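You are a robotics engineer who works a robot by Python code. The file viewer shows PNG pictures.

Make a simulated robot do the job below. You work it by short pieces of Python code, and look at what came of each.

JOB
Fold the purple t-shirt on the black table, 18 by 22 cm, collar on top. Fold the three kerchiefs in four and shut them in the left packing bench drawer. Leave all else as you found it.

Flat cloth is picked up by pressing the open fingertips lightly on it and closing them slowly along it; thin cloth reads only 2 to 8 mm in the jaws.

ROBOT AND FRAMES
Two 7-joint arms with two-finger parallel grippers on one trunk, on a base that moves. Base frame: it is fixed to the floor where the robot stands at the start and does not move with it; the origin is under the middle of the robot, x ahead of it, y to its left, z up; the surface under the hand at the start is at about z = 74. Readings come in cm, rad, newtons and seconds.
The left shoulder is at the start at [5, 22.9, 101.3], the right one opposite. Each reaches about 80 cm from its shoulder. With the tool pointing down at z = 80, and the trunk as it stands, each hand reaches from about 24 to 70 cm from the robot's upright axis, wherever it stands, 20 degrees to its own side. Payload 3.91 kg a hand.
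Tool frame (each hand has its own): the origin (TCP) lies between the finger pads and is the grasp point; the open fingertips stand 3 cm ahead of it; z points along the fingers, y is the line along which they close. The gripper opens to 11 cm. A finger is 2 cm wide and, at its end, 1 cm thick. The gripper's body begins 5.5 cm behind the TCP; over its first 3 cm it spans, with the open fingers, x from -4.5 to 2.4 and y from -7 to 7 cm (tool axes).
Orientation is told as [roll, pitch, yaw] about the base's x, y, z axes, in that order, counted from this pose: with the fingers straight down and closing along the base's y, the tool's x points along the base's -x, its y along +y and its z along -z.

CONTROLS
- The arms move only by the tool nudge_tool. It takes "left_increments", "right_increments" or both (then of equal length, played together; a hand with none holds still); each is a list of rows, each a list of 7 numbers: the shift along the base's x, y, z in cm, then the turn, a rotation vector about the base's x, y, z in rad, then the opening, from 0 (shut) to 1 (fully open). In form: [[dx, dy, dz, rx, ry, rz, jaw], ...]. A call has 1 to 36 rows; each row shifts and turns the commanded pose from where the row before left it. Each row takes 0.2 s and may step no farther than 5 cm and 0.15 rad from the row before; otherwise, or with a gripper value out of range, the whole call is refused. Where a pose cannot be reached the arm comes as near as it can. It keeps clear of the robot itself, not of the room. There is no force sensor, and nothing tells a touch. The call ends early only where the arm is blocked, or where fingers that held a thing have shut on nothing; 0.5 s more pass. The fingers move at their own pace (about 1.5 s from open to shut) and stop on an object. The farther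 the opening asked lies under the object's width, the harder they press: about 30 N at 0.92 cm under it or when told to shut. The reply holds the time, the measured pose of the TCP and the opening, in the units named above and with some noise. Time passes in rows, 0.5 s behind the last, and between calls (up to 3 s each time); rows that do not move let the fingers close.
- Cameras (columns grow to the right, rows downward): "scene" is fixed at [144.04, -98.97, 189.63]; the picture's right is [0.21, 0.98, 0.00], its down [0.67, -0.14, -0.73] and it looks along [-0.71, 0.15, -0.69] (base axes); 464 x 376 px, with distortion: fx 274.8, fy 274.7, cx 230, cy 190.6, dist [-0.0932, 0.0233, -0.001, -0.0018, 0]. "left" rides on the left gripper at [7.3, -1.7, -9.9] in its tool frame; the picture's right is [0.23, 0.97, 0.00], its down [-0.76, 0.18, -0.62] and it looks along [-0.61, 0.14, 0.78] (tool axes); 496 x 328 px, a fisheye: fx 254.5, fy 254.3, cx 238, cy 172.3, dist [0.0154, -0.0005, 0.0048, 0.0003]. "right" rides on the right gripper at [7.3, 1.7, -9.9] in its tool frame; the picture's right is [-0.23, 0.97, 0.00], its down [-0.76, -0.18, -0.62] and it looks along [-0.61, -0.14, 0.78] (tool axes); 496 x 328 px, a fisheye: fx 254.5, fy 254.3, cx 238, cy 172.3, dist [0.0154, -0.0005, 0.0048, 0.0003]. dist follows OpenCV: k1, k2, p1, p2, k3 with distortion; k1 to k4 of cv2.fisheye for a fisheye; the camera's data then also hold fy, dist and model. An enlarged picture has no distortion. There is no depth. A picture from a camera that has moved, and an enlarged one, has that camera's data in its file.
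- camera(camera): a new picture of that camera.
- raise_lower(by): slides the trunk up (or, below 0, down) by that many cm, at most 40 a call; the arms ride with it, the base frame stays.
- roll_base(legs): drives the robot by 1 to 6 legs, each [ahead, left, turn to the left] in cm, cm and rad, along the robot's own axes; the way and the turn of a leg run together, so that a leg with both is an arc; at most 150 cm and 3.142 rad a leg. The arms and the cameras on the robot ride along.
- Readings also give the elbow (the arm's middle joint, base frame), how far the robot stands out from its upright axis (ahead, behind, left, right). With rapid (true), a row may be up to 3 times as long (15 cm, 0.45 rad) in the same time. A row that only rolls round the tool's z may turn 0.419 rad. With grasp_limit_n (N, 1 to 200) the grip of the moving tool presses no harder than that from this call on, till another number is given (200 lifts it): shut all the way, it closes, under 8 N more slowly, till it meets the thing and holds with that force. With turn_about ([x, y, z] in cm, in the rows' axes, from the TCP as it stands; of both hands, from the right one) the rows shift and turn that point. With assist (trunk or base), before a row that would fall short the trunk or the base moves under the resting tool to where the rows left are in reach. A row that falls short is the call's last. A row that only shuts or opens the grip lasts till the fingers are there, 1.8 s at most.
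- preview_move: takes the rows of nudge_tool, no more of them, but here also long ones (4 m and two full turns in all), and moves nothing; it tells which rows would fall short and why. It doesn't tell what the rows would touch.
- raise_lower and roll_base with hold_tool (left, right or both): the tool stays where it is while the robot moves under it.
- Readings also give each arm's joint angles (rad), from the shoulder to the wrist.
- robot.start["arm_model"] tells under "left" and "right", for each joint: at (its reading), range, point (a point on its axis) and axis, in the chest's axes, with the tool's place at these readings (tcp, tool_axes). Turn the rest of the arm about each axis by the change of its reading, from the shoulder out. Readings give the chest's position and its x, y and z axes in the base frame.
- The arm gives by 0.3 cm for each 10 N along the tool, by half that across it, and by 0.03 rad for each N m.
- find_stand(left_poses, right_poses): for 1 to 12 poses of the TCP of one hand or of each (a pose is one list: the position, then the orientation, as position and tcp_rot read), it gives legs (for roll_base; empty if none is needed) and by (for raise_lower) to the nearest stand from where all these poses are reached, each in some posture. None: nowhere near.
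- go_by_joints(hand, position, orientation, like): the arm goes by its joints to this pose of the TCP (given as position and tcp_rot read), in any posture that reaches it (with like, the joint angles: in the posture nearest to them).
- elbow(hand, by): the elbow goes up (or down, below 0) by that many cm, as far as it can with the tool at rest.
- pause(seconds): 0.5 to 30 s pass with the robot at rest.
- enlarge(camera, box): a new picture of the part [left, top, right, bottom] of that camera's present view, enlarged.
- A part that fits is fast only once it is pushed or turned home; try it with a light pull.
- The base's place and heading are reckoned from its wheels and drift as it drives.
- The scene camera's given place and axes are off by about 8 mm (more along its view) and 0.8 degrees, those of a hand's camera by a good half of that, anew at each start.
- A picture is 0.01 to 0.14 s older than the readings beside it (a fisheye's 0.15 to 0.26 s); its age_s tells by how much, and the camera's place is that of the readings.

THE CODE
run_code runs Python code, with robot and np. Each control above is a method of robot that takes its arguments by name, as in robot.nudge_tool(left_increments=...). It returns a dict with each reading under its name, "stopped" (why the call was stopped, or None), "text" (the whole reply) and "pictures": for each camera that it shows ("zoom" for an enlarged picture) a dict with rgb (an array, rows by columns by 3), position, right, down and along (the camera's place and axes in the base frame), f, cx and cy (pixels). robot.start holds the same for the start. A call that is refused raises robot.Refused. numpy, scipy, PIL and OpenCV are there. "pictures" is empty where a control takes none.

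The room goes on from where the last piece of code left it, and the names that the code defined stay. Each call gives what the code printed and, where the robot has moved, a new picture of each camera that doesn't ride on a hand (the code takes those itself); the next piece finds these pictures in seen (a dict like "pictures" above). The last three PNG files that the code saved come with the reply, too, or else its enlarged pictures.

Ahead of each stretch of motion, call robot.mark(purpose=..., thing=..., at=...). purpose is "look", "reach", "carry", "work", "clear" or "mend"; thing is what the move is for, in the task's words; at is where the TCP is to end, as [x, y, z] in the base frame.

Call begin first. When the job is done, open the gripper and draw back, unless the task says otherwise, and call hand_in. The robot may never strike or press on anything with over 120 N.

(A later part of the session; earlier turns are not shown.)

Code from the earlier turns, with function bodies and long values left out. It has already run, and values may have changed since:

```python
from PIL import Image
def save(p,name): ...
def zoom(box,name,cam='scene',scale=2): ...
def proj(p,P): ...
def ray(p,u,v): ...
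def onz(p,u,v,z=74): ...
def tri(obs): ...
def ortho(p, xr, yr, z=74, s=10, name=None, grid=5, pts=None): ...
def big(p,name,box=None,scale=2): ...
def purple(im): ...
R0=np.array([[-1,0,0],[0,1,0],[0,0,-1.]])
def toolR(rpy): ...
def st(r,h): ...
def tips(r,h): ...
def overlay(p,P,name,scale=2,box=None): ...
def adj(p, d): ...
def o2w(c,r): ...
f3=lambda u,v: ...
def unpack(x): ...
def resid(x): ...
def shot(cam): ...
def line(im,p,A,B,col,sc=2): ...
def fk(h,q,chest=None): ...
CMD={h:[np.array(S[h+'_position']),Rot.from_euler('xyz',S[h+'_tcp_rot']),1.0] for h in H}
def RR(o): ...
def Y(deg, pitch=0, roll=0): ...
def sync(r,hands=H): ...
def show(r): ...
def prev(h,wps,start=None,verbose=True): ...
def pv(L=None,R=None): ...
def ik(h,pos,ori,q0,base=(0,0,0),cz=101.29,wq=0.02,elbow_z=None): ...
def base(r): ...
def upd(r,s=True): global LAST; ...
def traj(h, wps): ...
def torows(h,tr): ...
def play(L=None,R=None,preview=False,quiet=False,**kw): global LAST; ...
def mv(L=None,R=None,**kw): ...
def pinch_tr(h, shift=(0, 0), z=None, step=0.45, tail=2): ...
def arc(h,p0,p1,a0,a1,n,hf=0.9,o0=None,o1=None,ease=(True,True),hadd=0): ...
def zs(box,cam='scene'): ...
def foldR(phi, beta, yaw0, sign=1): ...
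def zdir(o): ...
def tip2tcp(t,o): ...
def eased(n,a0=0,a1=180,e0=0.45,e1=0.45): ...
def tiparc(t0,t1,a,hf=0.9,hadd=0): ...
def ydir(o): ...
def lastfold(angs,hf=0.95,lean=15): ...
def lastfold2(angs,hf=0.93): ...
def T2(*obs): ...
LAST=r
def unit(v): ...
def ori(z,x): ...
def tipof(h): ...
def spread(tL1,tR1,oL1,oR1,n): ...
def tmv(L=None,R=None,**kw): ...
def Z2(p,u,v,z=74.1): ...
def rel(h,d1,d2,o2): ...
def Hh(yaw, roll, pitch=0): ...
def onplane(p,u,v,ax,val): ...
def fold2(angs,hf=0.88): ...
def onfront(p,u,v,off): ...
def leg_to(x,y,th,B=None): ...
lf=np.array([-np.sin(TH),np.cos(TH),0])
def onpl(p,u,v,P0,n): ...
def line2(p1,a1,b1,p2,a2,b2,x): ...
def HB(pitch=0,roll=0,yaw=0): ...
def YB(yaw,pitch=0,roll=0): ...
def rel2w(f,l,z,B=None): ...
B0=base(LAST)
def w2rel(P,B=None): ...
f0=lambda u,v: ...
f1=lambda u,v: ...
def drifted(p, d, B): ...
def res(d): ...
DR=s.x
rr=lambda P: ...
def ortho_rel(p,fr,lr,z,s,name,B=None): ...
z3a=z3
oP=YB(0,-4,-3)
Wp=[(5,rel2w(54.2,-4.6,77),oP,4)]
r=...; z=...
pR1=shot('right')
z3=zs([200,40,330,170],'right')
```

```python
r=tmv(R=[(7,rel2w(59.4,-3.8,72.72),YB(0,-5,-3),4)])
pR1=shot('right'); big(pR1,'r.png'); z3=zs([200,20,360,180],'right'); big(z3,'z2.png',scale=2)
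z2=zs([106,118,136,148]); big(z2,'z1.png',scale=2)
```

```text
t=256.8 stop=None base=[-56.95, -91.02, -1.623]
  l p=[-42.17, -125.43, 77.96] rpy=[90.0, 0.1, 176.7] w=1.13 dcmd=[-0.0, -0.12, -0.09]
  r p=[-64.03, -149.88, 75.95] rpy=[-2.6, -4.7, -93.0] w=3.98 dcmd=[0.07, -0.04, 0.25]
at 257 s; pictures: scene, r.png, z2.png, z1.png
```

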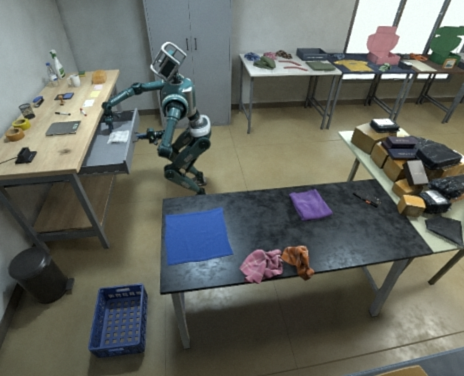

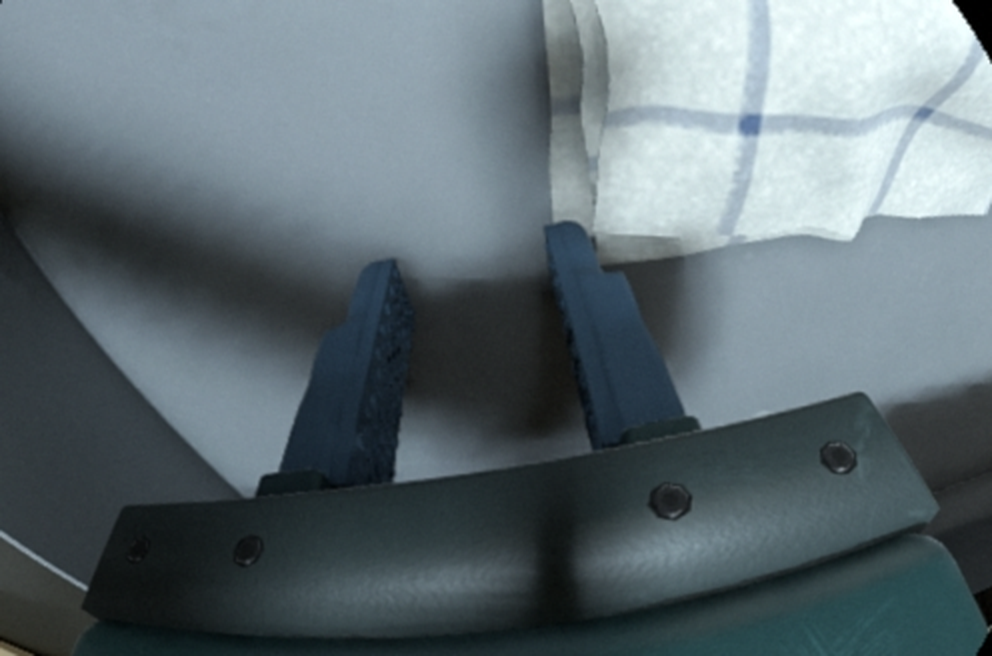

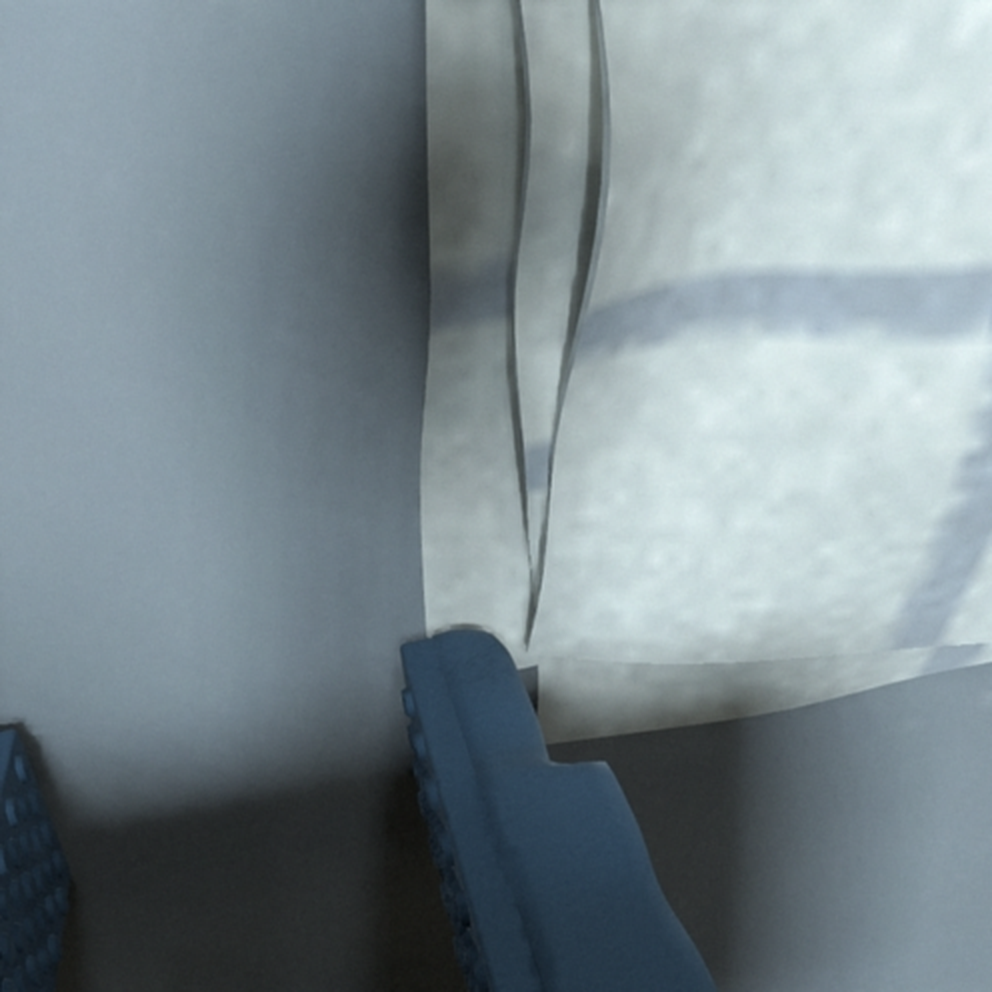

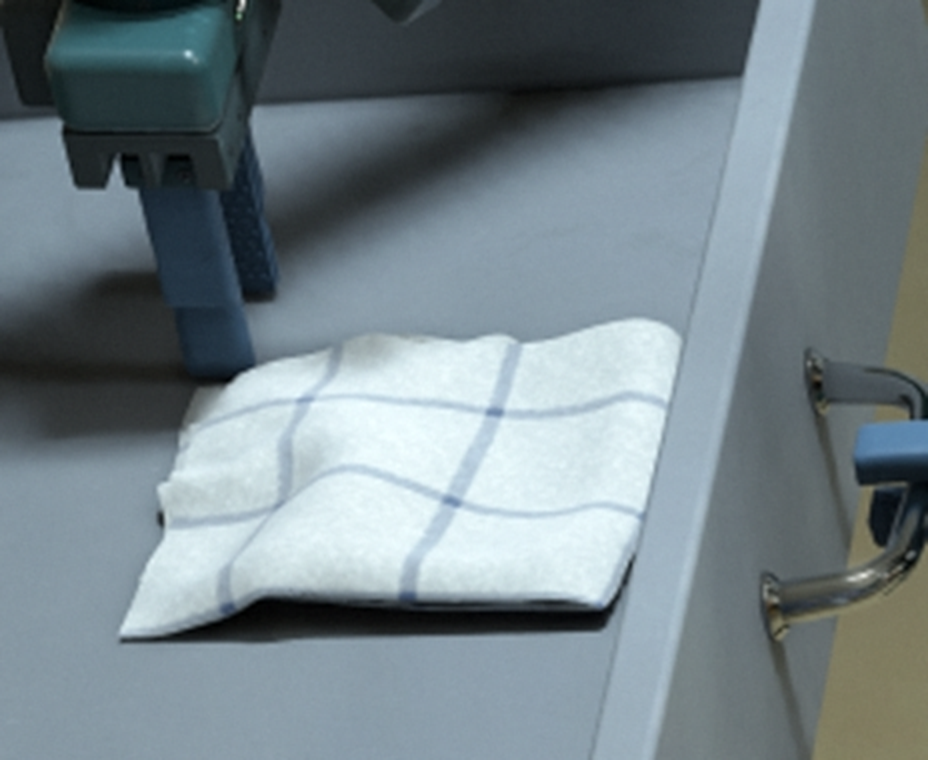

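```python
Wp=[(2,rel2w(59,-4.2,75.5),YB(0,-5,-3),4),(3,rel2w(56,-2,82),YB(0,-5,0),4),(5,rel2w(52,8,90),YB(0,0,5),4)]
r=tmv(R=Wp,preview=True)
robot.mark(purpose='clear',thing='white kerchief',at=[float(v) for v in tip2tcp(Wp[-1][1],Wp[-1][2])])
if 'short' not in r['text']:
    r=tmv(R=Wp)
    pR1=shot('right'); big(pR1,'r.png')
    z3=zs([150,0,330,150],'right'); big(z3,'z2.png',scale=2)
    ortho_rel(pR1,(38,68),(-8,24),73.5,25,'a.png')
```

```text
preview: every row is in reach
right 10 rows; max step 3.18 cm 0.025 rad
t=259.4 stop=None base=[-56.96, -91.02, -1.623]
  l p=[-42.17, -125.43, 77.96] rpy=[89.9, 0.1, 176.7] w=1.13 dcmd=[-0.0, -0.12, -0.09]
  r p=[-52.21, -143.4, 93.02] rpy=[5.1, 0.3, -93.6] w=3.98 dcmd=[0.1, -0.01, 0.03]
at 259 s; pictures: scene, r.png, z2.png, a.png
```

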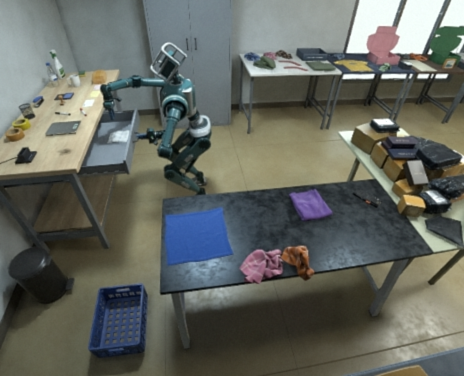

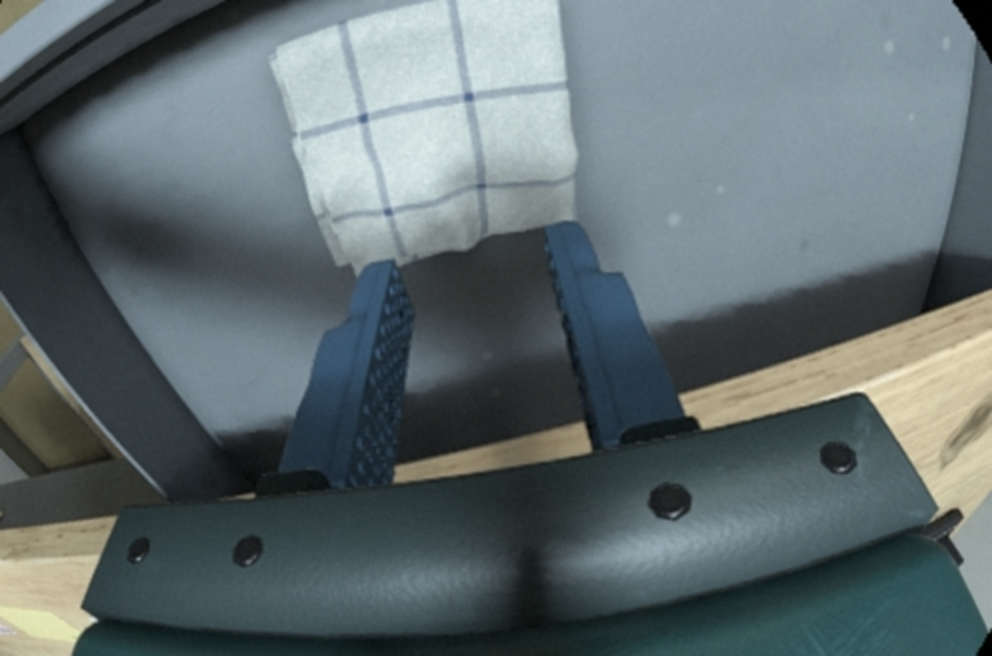

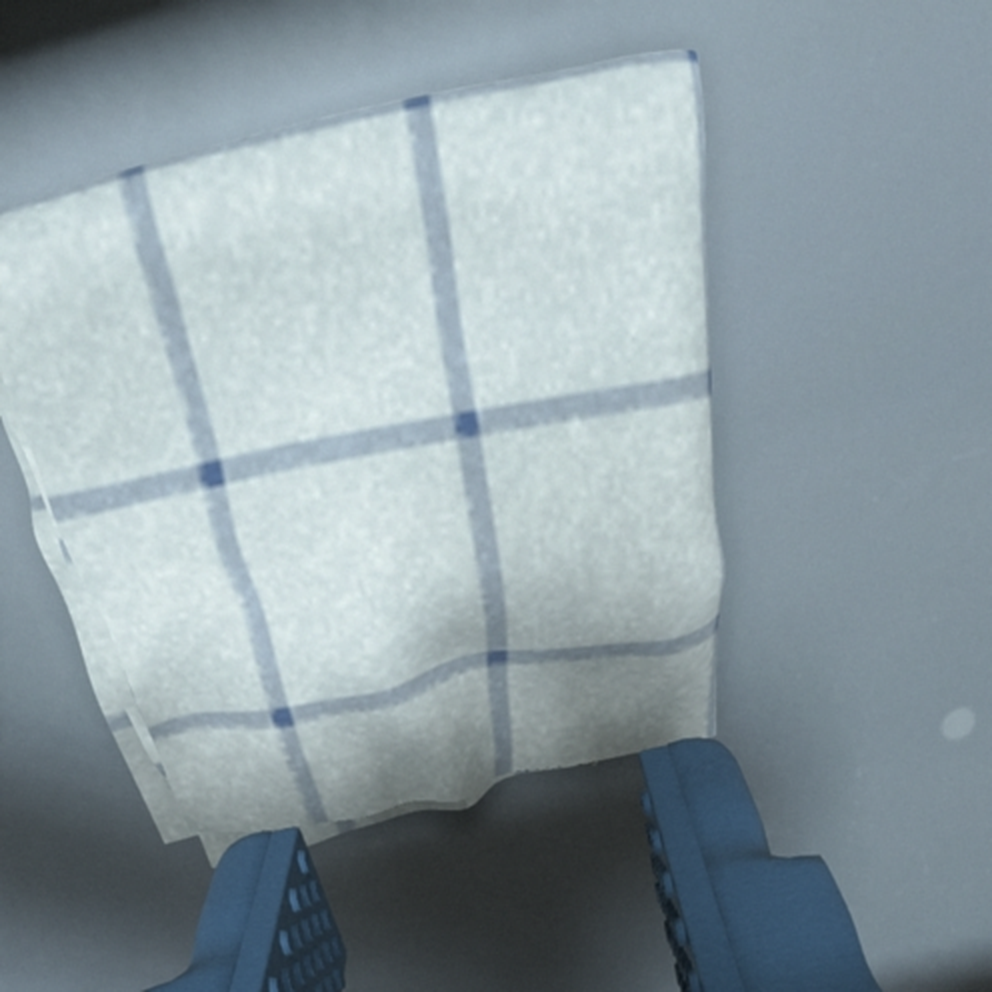

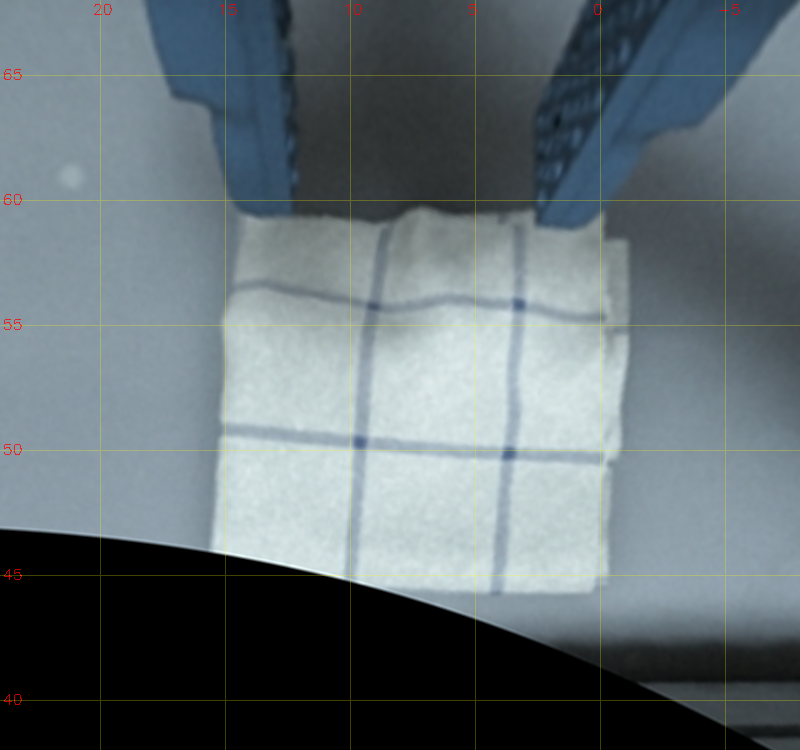

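```python
oP=YB(0,9,-2)
Wp=[(4,rel2w(50,14.2,79),oP,4),(4,rel2w(49.6,14.3,73.2),oP,4)]
r=tmv(R=Wp+[(4,rel2w(49.6,12.5,73.2),oP,0),(4,rel2w(50,12,80),YB(0,-5,0),0)],preview=True)
q=LAST['right_joint angles']
for w in Wp:
    q,e,el=ik('right',tip2tcp(w[1],w[2]),w[2],q,base=B0); print(q.round(2),round(e,2),el.round(1))
# camera's outer corner
Rm=oP.as_matrix()@R0; tcp=tip2tcp(Wp[1][1],oP)
for c in ([9.3,1.7,-10],[7.3,1.7,-7.8],[7.3,1.7,-9.9],[-4.5,0,-5.5]): print(w2rel(tcp+Rm@np.array(c)).round(1))
```

```text
preview: right hand would fall short: row 4 (row 4: joint 2 at its end (1 is at the shoulder); short by 1.9 cm and 0.035 rad; another posture of the arm reaches the last pose; with assist the robot looks for a place from which the rows are in reach)
right 16 rows; max step 3.94 cm 0.062 rad
[ 1.56 -0.4  -1.57  0.51  1.67 -1.65  0.93] 0.96 [32.8 -8.9 -0.3]
[ 1.44 -0.4  -1.57  0.51  1.57 -1.58  0.93] 1.03 [32.5 -8.9 -3.6]
[42.4 16.5 87.4]
[44.1 16.4 84.9]
[44.4 16.5 87. ]
[55.4 14.6 80.9]
at 259 s; pictures: scene
```

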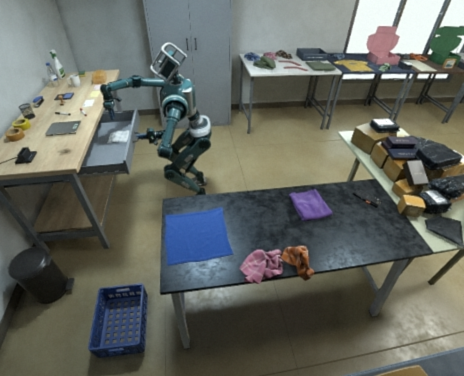

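```python
oP=YB(0,2,2)
Wp=[(4,rel2w(50.2,13.8,79),oP,4),(4,rel2w(49.8,14.3,73.25),oP,4)]
r=tmv(R=Wp+[(4,rel2w(49.8,12.5,73.2),oP,0),(4,rel2w(50,12,80),YB(0,-5,0),0)],preview=True)
if 'short' not in r['text']:
    robot.mark(purpose='mend',thing='white kerchief',at=[float(v) for v in tip2tcp(Wp[-1][1],oP)])
    r=tmv(R=Wp); print(r['right_joint angles'])
    pR1=shot('right'); big(pR1,'r.png')
    z2=zs([100,110,145,155]); big(z2,'z1.png',scale=2)
```

```text
preview: every row is in reach
right 16 rows; max step 3.84 cm 0.032 rad
t=261.4 stop=None base=[-56.95, -91.02, -1.623]
  l p=[-42.17, -125.43, 77.97] rpy=[89.9, 0.1, 176.7] w=1.13 dcmd=[-0.0, -0.12, -0.08]
  r p=[-45.68, -141.73, 76.22] rpy=[2.0, 2.3, -93.3] w=3.98 dcmd=[0.07, -0.05, -0.03]
[1.454, -0.316, -1.627, 0.707, 1.566, -1.464, 1.028]
at 261 s; pictures: scene, r.png, z1.png
```

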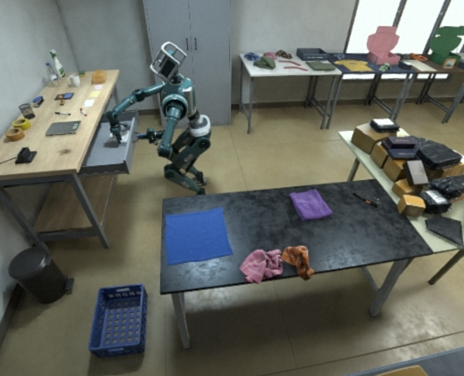

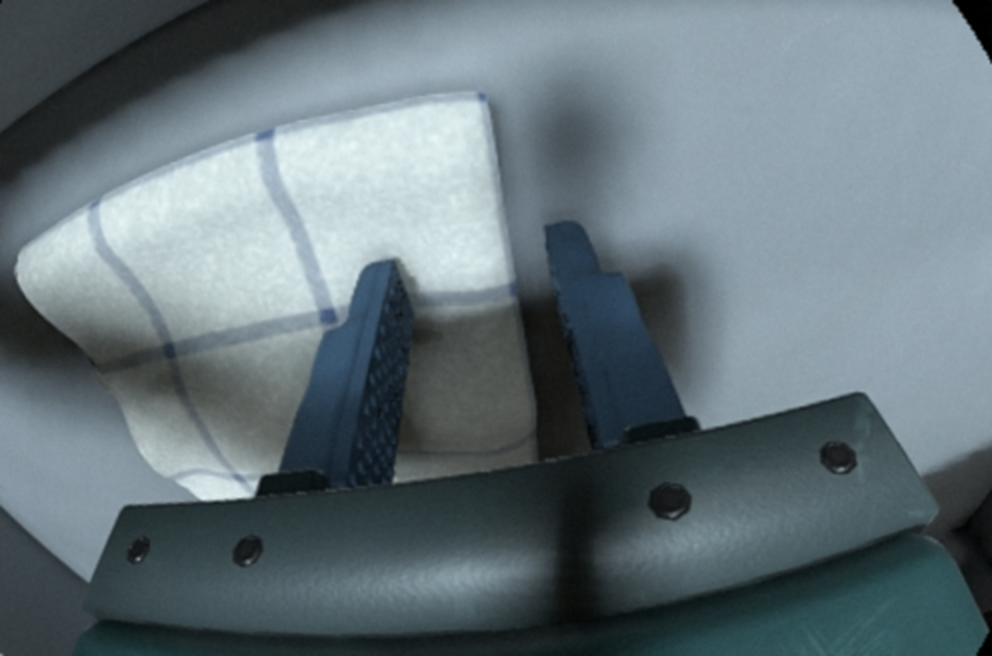

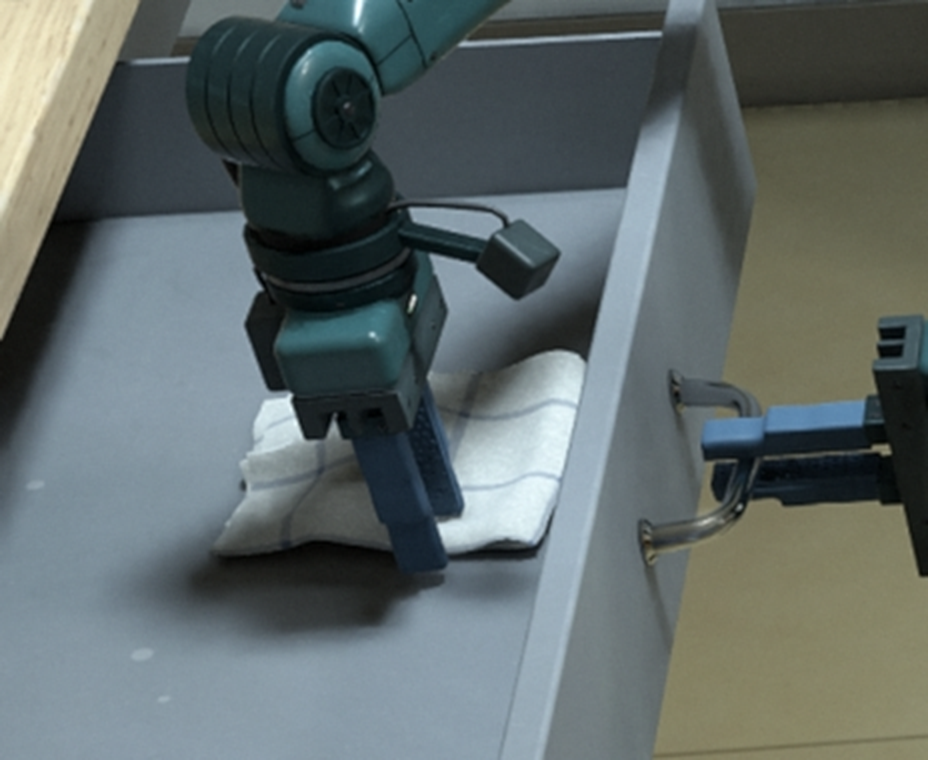

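```python
oP=YB(0,1,0)
r=tmv(R=[(2,rel2w(49.8,14.1,72.98),oP,4)])
tr=pinch_tr('right',shift=(-lf[0]*0.8,-lf[1]*0.8),step=0.5,tail=2)
r=play(R=tr)
z2=zs([100,110,145,155]); big(z2,'z0.png',scale=2)
if r['right_grip_width']>0.2:
    r=tmv(R=[(6,rel2w(50,12,79),YB(0,-6,0),0)])
pR1=shot('right'); big(pR1,'r.png')
z2=zs([100,110,145,155]); big(z2,'z1.png',scale=2)
```

```text
t=262.1 stop=None base=[-56.95, -91.02, -1.623]
  l p=[-42.17, -125.43, 77.97] rpy=[89.9, 0.1, 176.7] w=1.13 dcmd=[-0.0, -0.12, -0.08]
  r p=[-45.8, -141.66, 76.0] rpy=[0.3, 1.1, -93.4] w=3.98 dcmd=[0.03, -0.04, 0.02]
t=263.7 stop=None base=[-56.95, -91.02, -1.623]
  l p=[-42.17, -125.43, 77.97] rpy=[89.9, 0.1, 176.7] w=1.13 dcmd=[-0.0, -0.12, -0.08]
  r p=[-47.25, -141.57, 76.11] rpy=[0.4, 1.1, -93.4] w=0.51 dcmd=[0.02, -0.03, 0.13]
t=265.4 stop=None base=[-56.95, -91.02, -1.623]
  l p=[-42.17, -125.42, 77.97] rpy=[89.9, 0.1, 176.6] w=1.13 dcmd=[-0.0, -0.11, -0.08]
  r p=[-47.88, -141.38, 82.01] rpy=[-0.1, -5.9, -93.4] w=0.18 dcmd=[0.04, -0.05, 0.03]
at 266 s; pictures: scene, z0.png, r.png, z1.png
```

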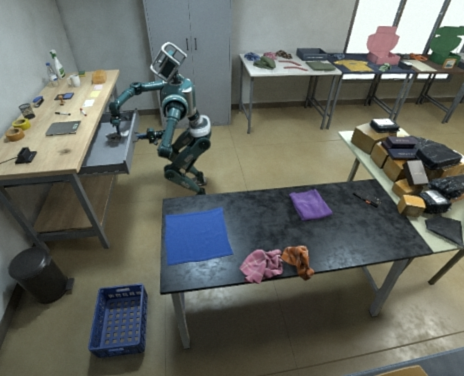

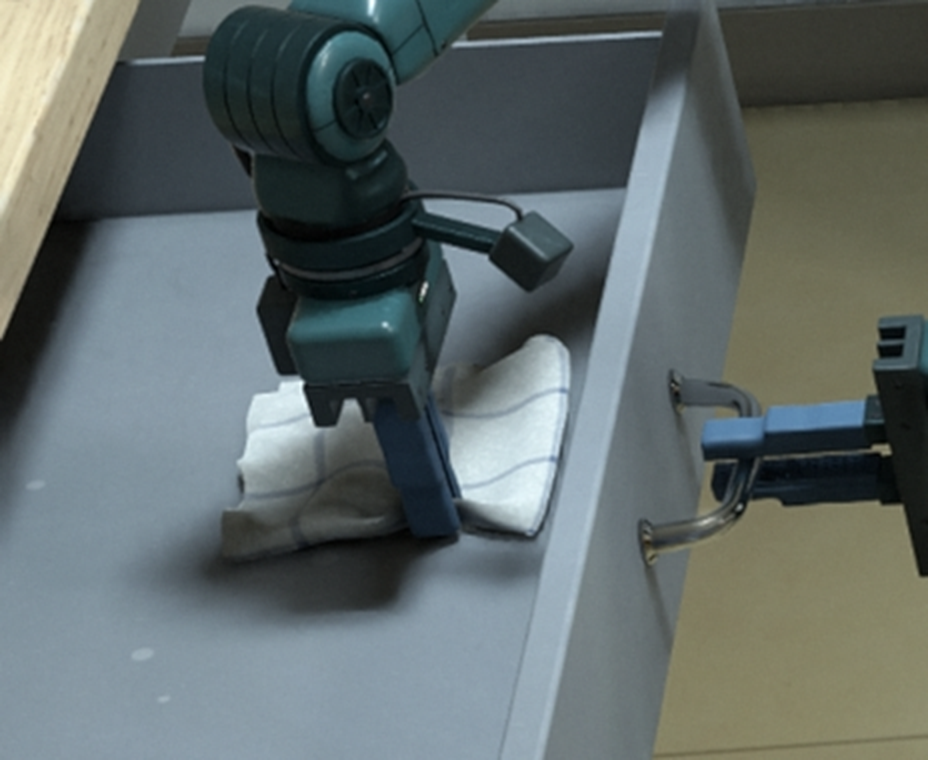

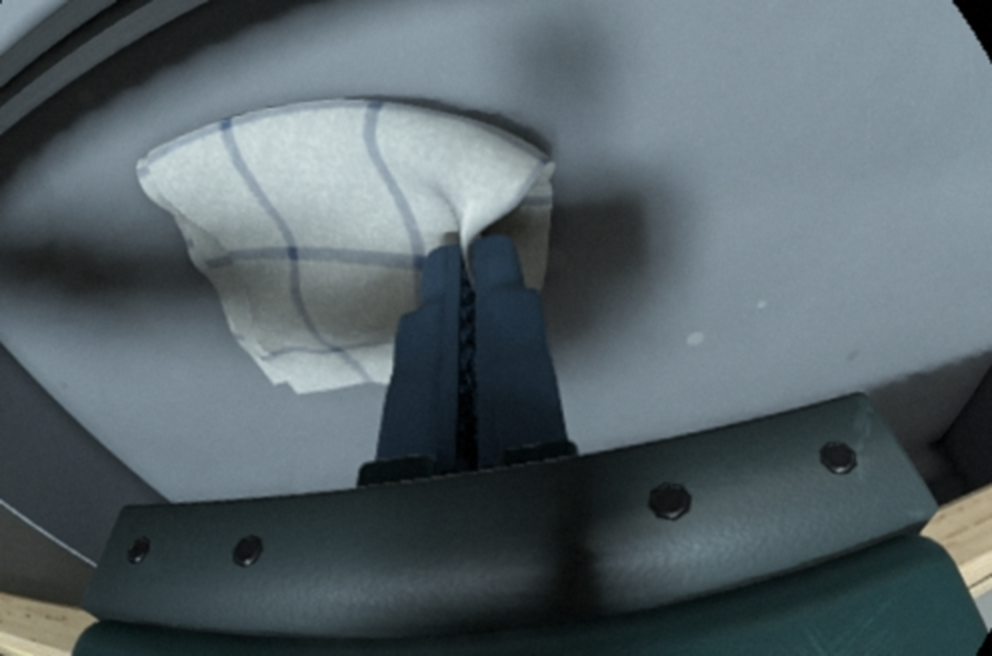

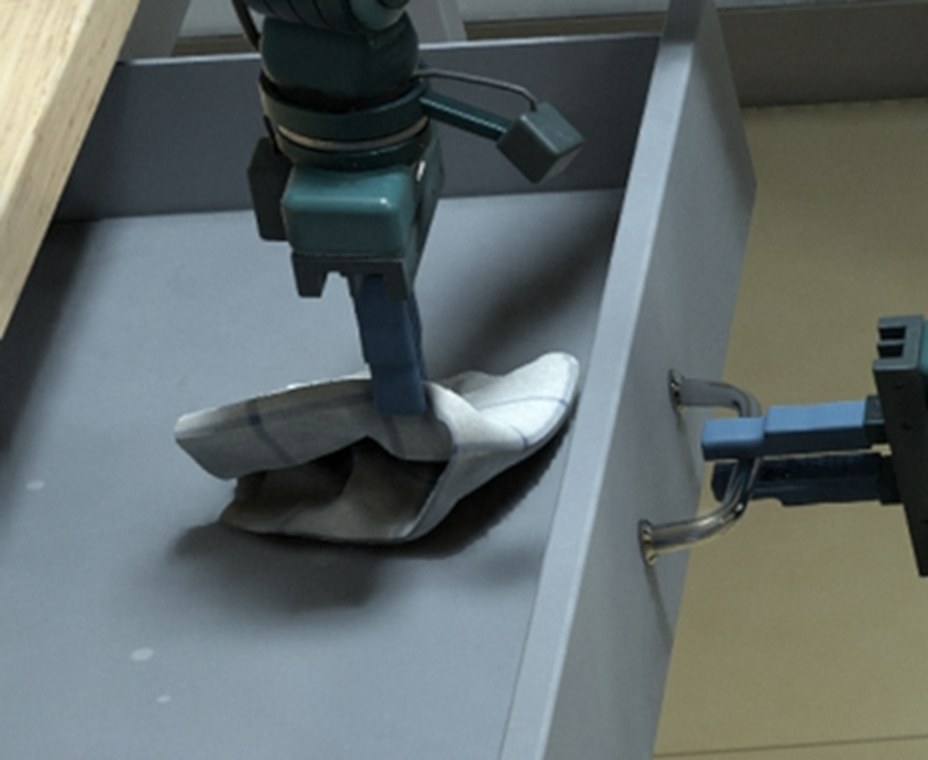

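```python
z2=zs([106,124,132,146]); a=np.asarray(z2['rgb']).astype(float)/255; a=(a**0.55*255).astype(np.uint8)
Image.fromarray(a).resize((a.shape[1]*2,a.shape[0]*2),Image.LANCZOS).save('z1.png')
z3=zs([180,50,310,180],'right'); big(z3,'z2.png',scale=2)
q=drifted(z2,DR,B0); ortho_rel(q,(38,68),(-8,24),73.0,25,'b.png')
```

```text
at 266 s; pictures: z1.png, z2.png, b.png
```

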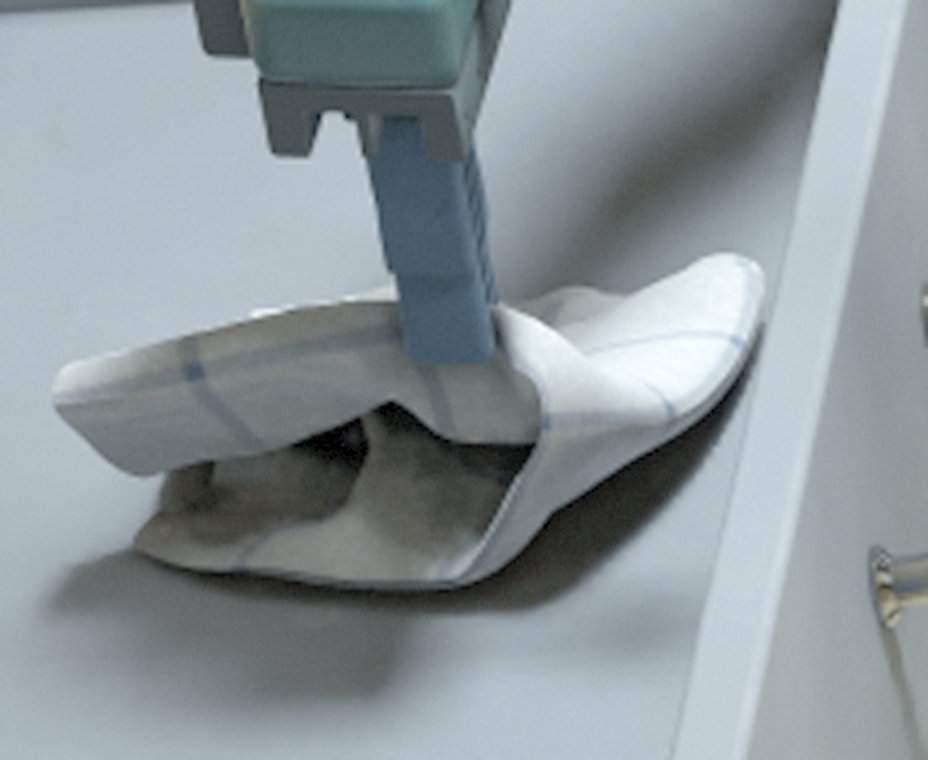

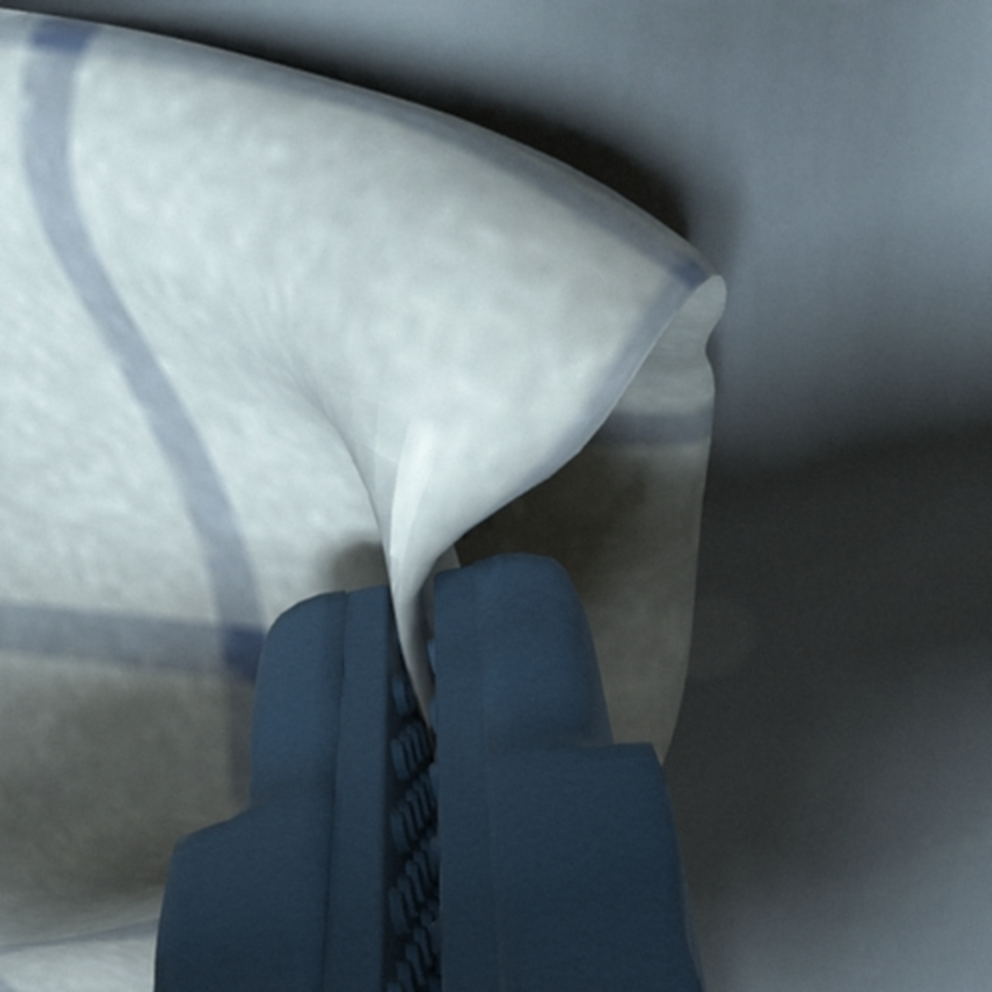

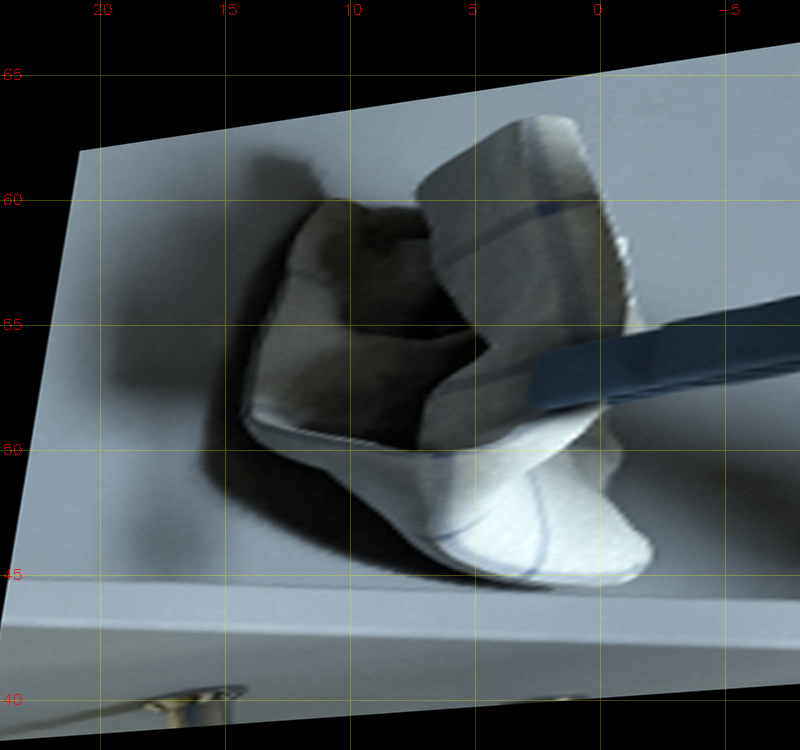

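```python
Wp=[(4,rel2w(49.6,14.2,75.5),YB(0,-4,-4),0),(3,rel2w(49.5,14.3,73.7),YB(0,-2,-5),0)]
W2=[(3,rel2w(49.5,14.6,73.7),YB(0,-2,-5),2.6),(3,rel2w(49.6,15.4,77),YB(0,-3,-2),2.6),(5,rel2w(51,8,90),YB(0,-5,3),2.6)]
r=tmv(R=Wp+W2,preview=True)
if 'short' not in r['text']:
    robot.mark(purpose='mend',thing='white kerchief',at=[float(v) for v in tip2tcp(Wp[-1][1],Wp[-1][2])])
    r=tmv(R=Wp)
    z2=zs([100,110,145,155]); big(z2,'z0.png',scale=2); pR1=shot('right'); big(pR1,'r.png')
```

```text
preview: every row is in reach
right 18 rows; max step 3.86 cm 0.020 rad
t=267.3 stop=None base=[-56.95, -91.02, -1.623]
  l p=[-42.17, -125.42, 77.97] rpy=[89.9, 0.1, 176.7] w=1.13 dcmd=[-0.0, -0.11, -0.08]
  r p=[-45.33, -141.16, 76.79] rpy=[-4.7, -2.0, -93.1] w=0.18 dcmd=[0.01, 0.03, 0.1]
at 267 s; pictures: scene, z0.png, r.png
```

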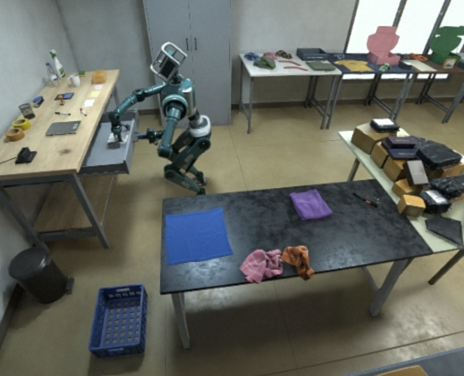

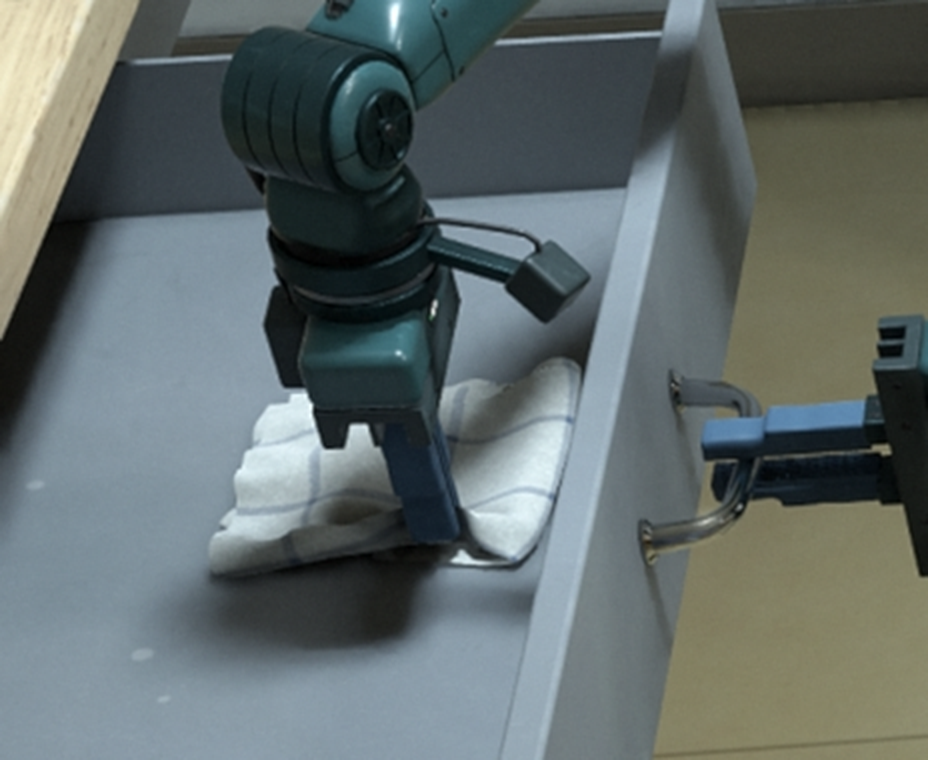

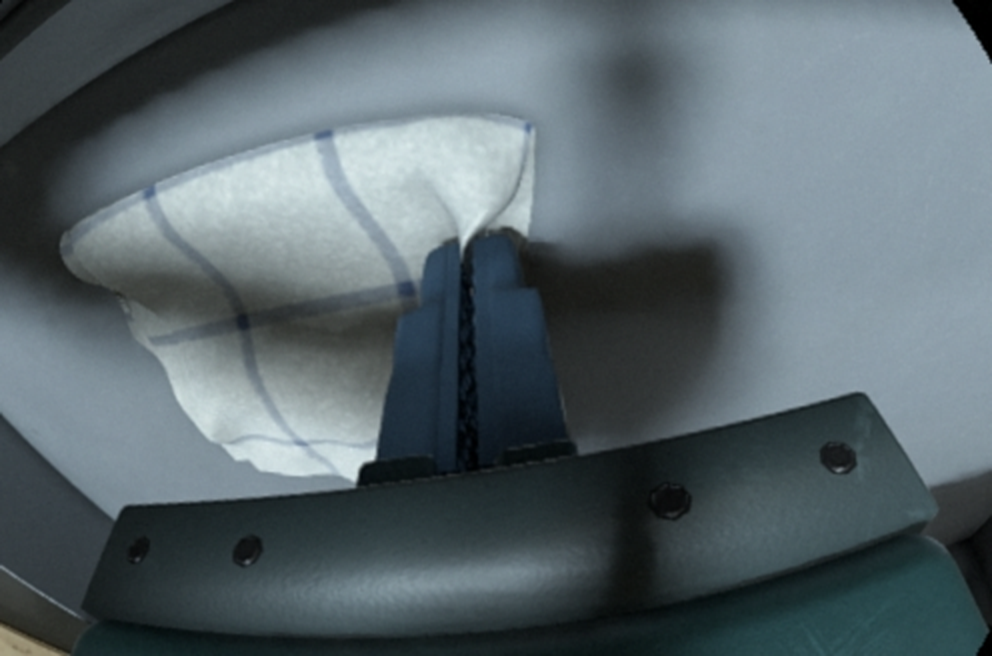

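```python
W2=[(2,rel2w(49.5,14.2,73.95),YB(0,-2,-5),2.0),(1,rel2w(49.5,14.2,74.3),YB(0,-2,-5),2.8),(3,rel2w(49.6,15.2,77.5),YB(0,-3,-2),2.8),(5,rel2w(51,8,90),YB(0,-3,3),2.8)]
robot.mark(purpose='clear',thing='white kerchief',at=[float(v) for v in tip2tcp(W2[-1][1],W2[-1][2])])
r=tmv(R=W2)
pR1=shot('right'); ortho_rel(pR1,(38,68),(-8,24),73.5,25,'a.png')
z3=zs([150,0,330,150],'right'); big(z3,'z2.png',scale=2)
z2=zs([106,118,136,148]); big(z2,'z1.png',scale=2)
```

```text
t=270.0 stop=None base=[-56.95, -91.02, -1.623]
  l p=[-42.16, -125.42, 77.97] rpy=[89.9, 0.1, 176.6] w=1.13 dcmd=[0.01, -0.11, -0.08]
  r p=[-52.17, -142.26, 93.01] rpy=[3.2, -2.8, -93.6] w=2.83 dcmd=[-0.03, -0.02, 0.02]
at 270 s; pictures: scene, a.png, z2.png, z1.png
```

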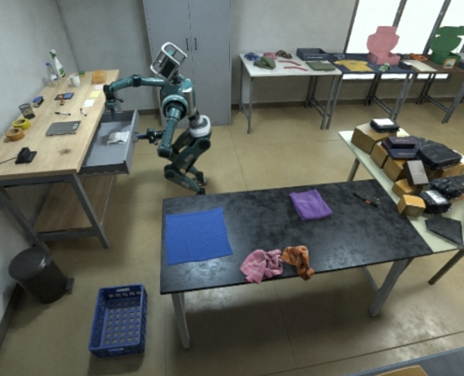

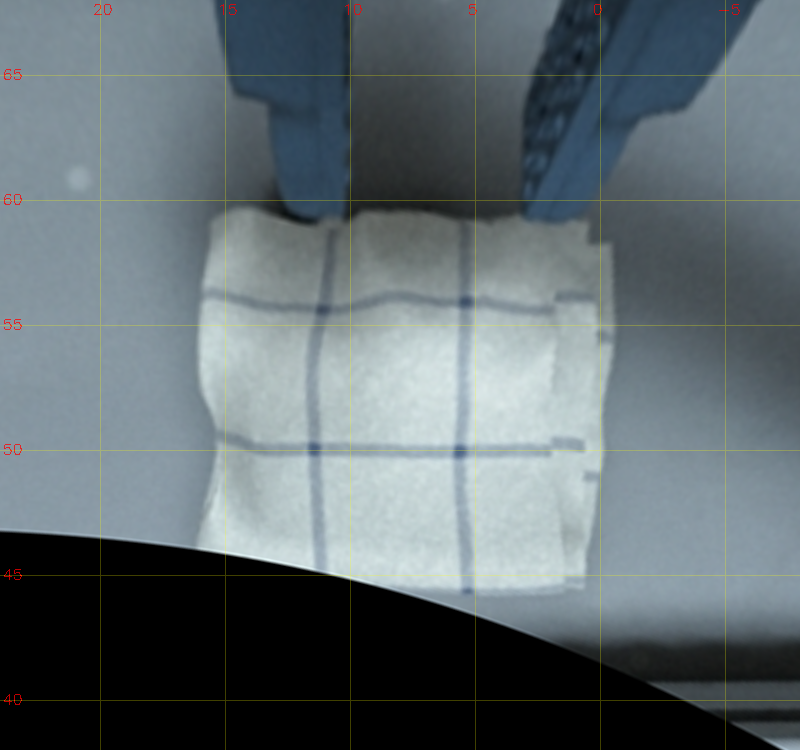

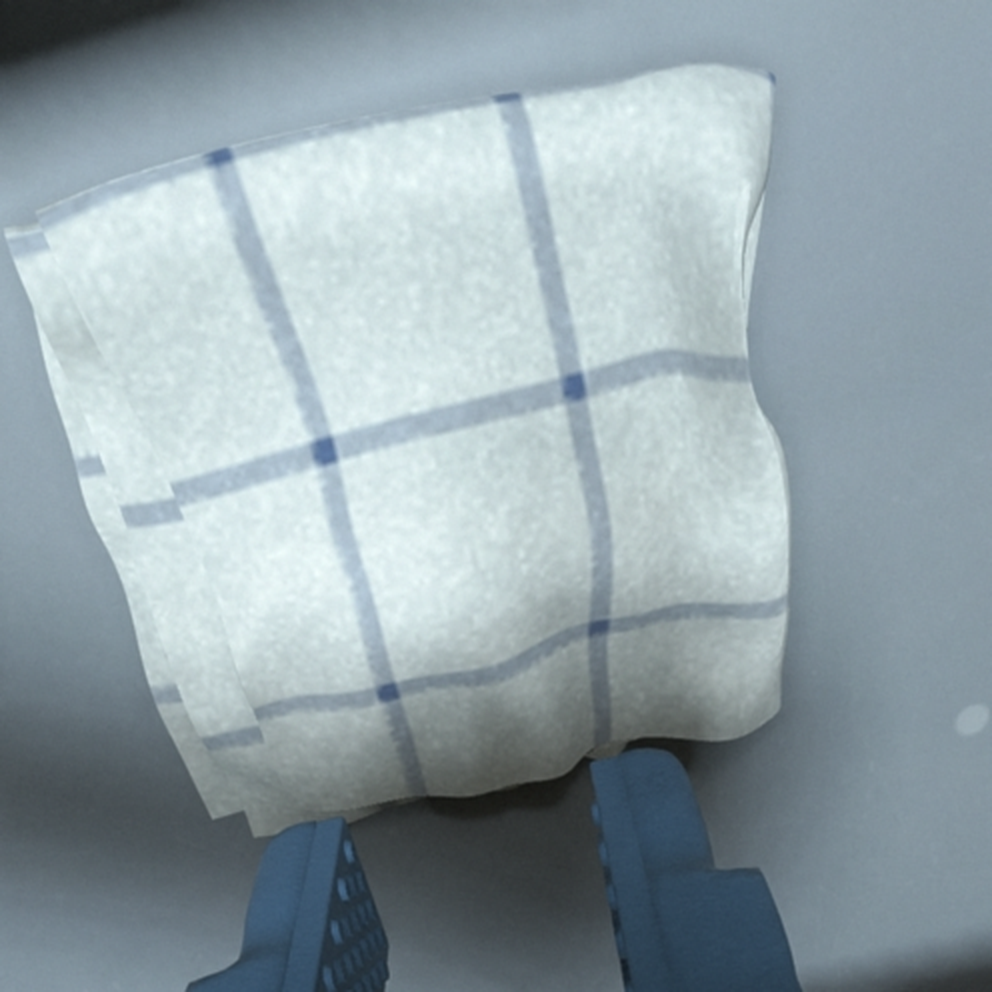

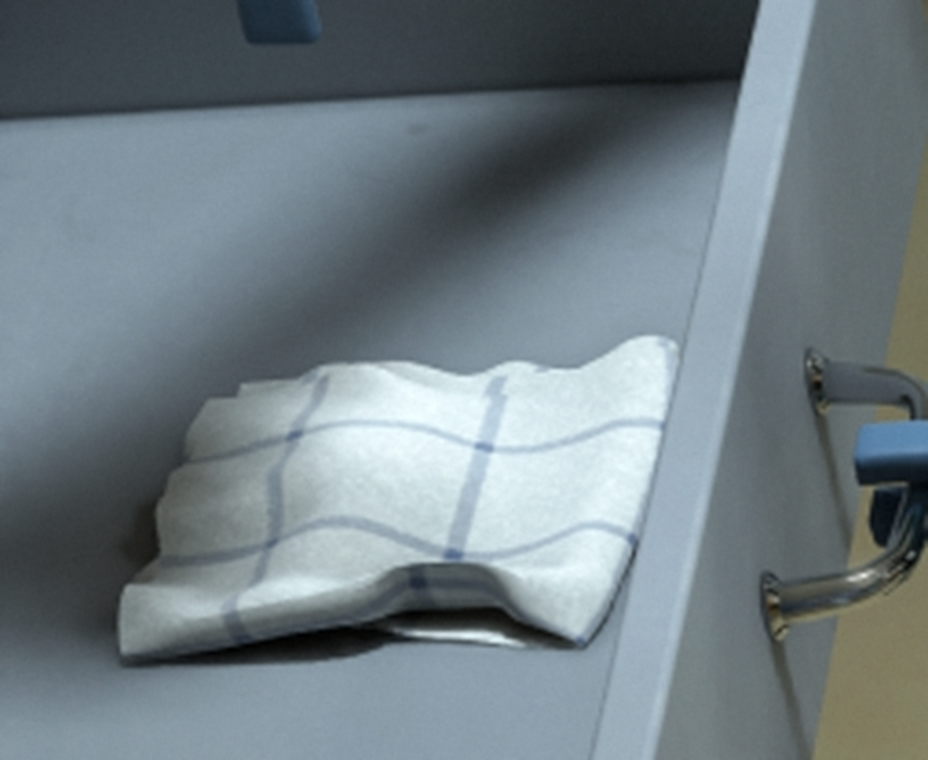

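```python
oP=YB(0,-1,0)
W2=[(5,rel2w(52.3,6.3,76),oP,1.5),(3,rel2w(52.3,6.2,73.05),oP,1.5),(1,rel2w(52.3,6.2,73.05),oP,1.5),(4,rel2w(52.3,4.4,73.05),oP,1.5)]
robot.mark(purpose='mend',thing='white kerchief',at=[float(v) for v in tip2tcp(W2[-1][1],W2[-1][2])])
r=tmv(R=W2)
pR1=shot('right'); big(pR1,'r.png'); ortho_rel(pR1,(38,68),(-8,24),73.5,25,'a.png')
z2=zs([106,118,136,148]); big(z2,'z1.png',scale=2)
```

```text
t=272.9 stop=None base=[-56.95, -91.02, -1.623]
  l p=[-42.16, -125.42, 77.97] rpy=[89.9, 0.1, 176.6] w=1.13 dcmd=[0.01, -0.11, -0.08]
  r p=[-55.64, -143.52, 76.12] rpy=[0.4, -1.0, -93.5] w=1.45 dcmd=[0.02, -0.08, 0.07]
at 273 s; pictures: scene, r.png, a.png, z1.png
```

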